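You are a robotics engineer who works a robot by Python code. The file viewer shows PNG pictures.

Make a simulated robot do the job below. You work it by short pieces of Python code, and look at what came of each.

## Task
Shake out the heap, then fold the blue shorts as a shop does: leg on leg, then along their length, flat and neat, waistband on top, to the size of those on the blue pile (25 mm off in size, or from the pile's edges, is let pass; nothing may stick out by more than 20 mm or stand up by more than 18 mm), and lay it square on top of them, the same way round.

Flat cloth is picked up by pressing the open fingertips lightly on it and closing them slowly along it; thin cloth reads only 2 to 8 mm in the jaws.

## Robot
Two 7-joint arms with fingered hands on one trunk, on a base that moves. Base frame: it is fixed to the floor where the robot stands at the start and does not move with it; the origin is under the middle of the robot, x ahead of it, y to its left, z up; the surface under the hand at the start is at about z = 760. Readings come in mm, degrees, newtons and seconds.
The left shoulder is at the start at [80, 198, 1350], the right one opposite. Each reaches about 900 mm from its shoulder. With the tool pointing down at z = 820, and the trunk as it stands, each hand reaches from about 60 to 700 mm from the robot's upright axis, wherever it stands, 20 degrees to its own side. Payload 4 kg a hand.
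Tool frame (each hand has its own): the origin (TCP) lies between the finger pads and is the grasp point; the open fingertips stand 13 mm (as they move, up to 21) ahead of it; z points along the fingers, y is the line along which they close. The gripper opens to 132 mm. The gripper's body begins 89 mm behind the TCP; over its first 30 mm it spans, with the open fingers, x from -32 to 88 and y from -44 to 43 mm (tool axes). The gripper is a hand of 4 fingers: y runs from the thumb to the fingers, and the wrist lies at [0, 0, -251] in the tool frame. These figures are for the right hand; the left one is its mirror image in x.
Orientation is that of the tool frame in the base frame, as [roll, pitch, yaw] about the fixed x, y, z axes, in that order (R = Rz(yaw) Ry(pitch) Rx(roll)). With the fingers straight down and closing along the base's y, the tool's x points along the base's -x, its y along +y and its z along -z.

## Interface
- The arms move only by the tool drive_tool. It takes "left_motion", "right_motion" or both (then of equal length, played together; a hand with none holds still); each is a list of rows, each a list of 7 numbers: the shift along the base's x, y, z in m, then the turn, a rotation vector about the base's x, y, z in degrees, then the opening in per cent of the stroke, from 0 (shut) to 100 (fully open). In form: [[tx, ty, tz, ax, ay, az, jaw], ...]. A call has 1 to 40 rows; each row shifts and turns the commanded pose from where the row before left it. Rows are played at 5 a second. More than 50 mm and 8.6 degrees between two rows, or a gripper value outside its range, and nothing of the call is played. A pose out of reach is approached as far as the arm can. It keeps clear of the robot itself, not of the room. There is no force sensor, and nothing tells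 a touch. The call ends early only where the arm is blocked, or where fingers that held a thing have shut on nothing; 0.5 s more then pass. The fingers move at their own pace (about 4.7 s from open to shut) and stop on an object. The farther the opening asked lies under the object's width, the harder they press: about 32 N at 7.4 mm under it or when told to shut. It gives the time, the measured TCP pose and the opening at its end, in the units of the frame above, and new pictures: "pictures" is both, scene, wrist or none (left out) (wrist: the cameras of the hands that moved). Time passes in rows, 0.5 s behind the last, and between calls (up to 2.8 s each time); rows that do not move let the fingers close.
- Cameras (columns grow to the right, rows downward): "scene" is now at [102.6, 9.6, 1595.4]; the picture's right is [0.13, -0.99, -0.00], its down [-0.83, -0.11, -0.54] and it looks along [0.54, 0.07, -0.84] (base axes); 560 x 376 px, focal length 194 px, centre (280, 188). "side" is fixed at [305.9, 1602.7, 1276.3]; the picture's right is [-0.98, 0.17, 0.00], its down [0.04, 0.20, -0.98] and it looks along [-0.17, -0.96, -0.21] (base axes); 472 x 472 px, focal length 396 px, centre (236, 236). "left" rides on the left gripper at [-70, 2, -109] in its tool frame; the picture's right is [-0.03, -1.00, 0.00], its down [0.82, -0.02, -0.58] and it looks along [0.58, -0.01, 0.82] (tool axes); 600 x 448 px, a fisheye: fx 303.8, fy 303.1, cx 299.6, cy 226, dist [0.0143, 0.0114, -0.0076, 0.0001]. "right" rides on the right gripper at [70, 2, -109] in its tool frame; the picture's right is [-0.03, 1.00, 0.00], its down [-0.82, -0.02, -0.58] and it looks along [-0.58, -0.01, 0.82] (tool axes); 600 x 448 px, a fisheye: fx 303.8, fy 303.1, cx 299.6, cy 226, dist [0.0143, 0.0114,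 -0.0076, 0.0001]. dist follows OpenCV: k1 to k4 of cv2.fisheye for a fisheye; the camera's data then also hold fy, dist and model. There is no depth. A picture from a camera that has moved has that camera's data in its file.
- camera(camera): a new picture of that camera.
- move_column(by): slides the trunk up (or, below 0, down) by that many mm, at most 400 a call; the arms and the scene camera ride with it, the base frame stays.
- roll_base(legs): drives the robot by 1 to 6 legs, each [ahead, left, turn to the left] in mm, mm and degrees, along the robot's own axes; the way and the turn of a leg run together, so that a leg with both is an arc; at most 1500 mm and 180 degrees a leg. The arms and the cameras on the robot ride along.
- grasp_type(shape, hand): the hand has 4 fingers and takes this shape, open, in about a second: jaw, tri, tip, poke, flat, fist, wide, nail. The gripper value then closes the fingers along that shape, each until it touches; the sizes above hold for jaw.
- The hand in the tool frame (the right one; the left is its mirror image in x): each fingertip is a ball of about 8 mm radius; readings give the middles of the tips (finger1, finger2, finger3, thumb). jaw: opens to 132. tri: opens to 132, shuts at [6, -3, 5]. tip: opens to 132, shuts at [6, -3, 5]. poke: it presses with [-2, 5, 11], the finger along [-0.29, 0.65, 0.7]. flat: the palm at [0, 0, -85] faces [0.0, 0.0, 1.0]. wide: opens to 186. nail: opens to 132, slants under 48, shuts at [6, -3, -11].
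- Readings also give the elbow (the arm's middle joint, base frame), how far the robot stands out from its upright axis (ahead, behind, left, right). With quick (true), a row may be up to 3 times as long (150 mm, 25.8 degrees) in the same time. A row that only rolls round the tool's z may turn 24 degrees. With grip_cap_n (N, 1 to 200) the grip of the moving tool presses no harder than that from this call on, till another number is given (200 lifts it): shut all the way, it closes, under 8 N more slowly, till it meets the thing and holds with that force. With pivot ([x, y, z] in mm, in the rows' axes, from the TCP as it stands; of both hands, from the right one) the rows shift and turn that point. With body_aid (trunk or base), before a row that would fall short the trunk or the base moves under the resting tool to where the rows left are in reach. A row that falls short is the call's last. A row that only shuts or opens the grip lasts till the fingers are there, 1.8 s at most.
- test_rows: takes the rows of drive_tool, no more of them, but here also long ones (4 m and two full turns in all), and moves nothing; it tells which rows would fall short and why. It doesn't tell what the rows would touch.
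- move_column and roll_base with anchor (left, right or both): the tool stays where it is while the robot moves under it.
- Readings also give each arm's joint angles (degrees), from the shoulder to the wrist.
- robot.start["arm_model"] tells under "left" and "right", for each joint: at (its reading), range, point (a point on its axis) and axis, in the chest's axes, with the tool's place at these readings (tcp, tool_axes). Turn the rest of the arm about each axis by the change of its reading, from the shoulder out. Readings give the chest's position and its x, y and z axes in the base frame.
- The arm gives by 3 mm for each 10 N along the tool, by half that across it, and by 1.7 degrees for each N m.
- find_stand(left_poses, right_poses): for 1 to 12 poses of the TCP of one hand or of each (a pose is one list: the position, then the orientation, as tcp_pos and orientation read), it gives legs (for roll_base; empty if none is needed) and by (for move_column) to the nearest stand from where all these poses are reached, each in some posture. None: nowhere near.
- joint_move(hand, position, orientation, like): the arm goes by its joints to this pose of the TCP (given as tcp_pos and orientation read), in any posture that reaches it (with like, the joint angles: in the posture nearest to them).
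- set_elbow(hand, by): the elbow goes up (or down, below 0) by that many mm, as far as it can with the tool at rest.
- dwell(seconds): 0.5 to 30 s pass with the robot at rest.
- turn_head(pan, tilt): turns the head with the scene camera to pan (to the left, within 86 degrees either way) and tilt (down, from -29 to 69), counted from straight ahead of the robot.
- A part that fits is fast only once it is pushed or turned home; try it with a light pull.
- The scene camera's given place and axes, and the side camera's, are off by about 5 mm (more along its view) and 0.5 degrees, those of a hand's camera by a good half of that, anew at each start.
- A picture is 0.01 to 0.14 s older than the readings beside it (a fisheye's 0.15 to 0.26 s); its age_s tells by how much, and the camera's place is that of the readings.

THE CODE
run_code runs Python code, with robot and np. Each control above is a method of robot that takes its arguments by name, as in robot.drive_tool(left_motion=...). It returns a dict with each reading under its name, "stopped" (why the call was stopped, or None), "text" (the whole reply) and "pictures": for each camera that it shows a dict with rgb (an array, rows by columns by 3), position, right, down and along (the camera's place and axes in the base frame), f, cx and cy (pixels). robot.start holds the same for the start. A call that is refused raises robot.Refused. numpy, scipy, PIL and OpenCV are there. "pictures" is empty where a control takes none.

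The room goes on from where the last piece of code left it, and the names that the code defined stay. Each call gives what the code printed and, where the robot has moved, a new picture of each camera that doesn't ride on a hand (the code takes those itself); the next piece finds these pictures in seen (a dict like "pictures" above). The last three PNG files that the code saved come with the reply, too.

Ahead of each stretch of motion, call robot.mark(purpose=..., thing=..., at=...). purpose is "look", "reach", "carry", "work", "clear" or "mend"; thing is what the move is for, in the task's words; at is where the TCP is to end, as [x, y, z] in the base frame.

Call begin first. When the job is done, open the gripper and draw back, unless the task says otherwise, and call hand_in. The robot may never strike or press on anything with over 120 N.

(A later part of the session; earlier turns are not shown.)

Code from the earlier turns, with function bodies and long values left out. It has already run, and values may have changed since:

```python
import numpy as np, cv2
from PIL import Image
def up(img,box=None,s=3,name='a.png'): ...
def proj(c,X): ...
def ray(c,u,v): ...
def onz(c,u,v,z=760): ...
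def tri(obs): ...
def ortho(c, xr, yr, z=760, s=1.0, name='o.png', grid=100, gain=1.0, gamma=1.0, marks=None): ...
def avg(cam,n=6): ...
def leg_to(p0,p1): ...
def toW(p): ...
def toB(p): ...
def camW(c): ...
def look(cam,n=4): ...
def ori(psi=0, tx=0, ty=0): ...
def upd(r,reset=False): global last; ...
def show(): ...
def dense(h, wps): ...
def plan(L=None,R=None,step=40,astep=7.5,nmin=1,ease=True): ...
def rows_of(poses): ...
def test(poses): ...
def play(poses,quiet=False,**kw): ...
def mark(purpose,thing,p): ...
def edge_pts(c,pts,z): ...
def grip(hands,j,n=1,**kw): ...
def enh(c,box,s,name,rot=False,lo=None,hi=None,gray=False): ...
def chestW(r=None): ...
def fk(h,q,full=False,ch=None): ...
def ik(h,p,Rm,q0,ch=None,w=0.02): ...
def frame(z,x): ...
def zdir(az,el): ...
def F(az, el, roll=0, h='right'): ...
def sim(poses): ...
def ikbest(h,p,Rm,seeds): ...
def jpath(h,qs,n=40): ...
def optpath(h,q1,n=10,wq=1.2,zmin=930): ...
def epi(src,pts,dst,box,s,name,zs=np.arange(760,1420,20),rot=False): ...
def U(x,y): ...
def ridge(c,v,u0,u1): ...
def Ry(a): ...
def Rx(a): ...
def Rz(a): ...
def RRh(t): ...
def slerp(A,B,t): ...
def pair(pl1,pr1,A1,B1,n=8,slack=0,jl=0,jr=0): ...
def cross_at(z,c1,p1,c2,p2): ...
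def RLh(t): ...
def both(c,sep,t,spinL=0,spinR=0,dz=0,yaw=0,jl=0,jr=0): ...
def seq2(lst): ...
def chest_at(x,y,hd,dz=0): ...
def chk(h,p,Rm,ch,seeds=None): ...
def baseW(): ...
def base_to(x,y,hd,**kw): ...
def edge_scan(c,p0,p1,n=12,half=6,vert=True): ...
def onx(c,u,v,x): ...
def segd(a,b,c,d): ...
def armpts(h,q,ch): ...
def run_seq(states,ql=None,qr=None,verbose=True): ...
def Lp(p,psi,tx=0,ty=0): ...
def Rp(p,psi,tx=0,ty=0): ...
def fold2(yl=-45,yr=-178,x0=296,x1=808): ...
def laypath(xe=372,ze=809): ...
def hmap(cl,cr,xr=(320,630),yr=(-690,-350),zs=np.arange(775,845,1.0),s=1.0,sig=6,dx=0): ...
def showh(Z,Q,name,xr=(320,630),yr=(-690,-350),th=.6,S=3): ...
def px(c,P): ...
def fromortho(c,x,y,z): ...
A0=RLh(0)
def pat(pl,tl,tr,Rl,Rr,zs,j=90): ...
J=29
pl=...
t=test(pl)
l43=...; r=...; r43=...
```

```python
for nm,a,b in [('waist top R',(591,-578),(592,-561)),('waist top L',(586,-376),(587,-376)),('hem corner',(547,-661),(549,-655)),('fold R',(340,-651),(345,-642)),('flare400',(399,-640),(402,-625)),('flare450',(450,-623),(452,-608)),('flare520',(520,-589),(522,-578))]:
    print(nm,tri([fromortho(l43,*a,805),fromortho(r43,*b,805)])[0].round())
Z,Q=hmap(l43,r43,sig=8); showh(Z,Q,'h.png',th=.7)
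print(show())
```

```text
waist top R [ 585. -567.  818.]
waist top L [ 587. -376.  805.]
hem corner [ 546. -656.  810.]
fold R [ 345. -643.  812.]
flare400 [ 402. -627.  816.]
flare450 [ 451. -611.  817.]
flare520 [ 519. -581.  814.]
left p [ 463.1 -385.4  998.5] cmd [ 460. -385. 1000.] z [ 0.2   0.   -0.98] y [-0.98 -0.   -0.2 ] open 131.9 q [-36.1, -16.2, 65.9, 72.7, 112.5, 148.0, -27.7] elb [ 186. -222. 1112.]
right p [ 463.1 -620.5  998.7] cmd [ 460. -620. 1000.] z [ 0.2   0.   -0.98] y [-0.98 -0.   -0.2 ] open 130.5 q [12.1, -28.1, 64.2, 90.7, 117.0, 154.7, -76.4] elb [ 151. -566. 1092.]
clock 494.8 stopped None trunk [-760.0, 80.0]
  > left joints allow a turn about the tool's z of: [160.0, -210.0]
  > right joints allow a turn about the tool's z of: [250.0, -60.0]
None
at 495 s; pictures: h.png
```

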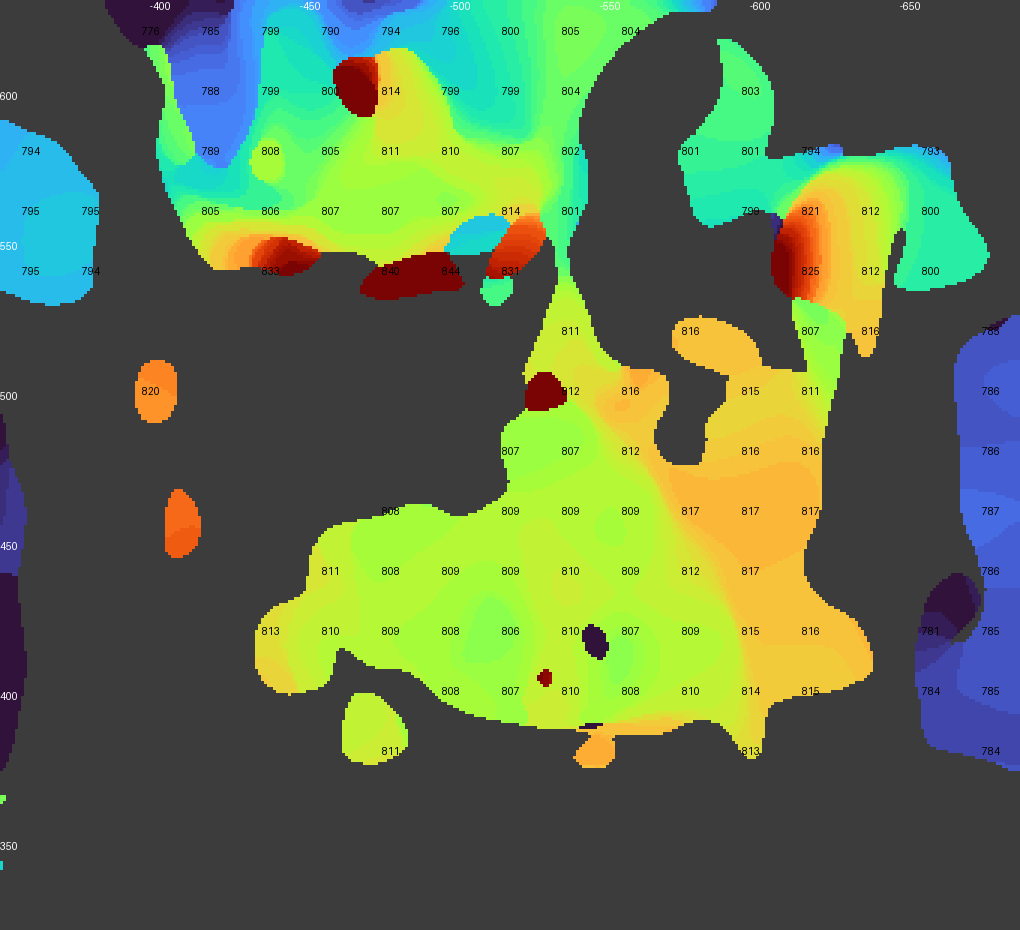

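Request:
hand_in()

```text
Handed in.
```

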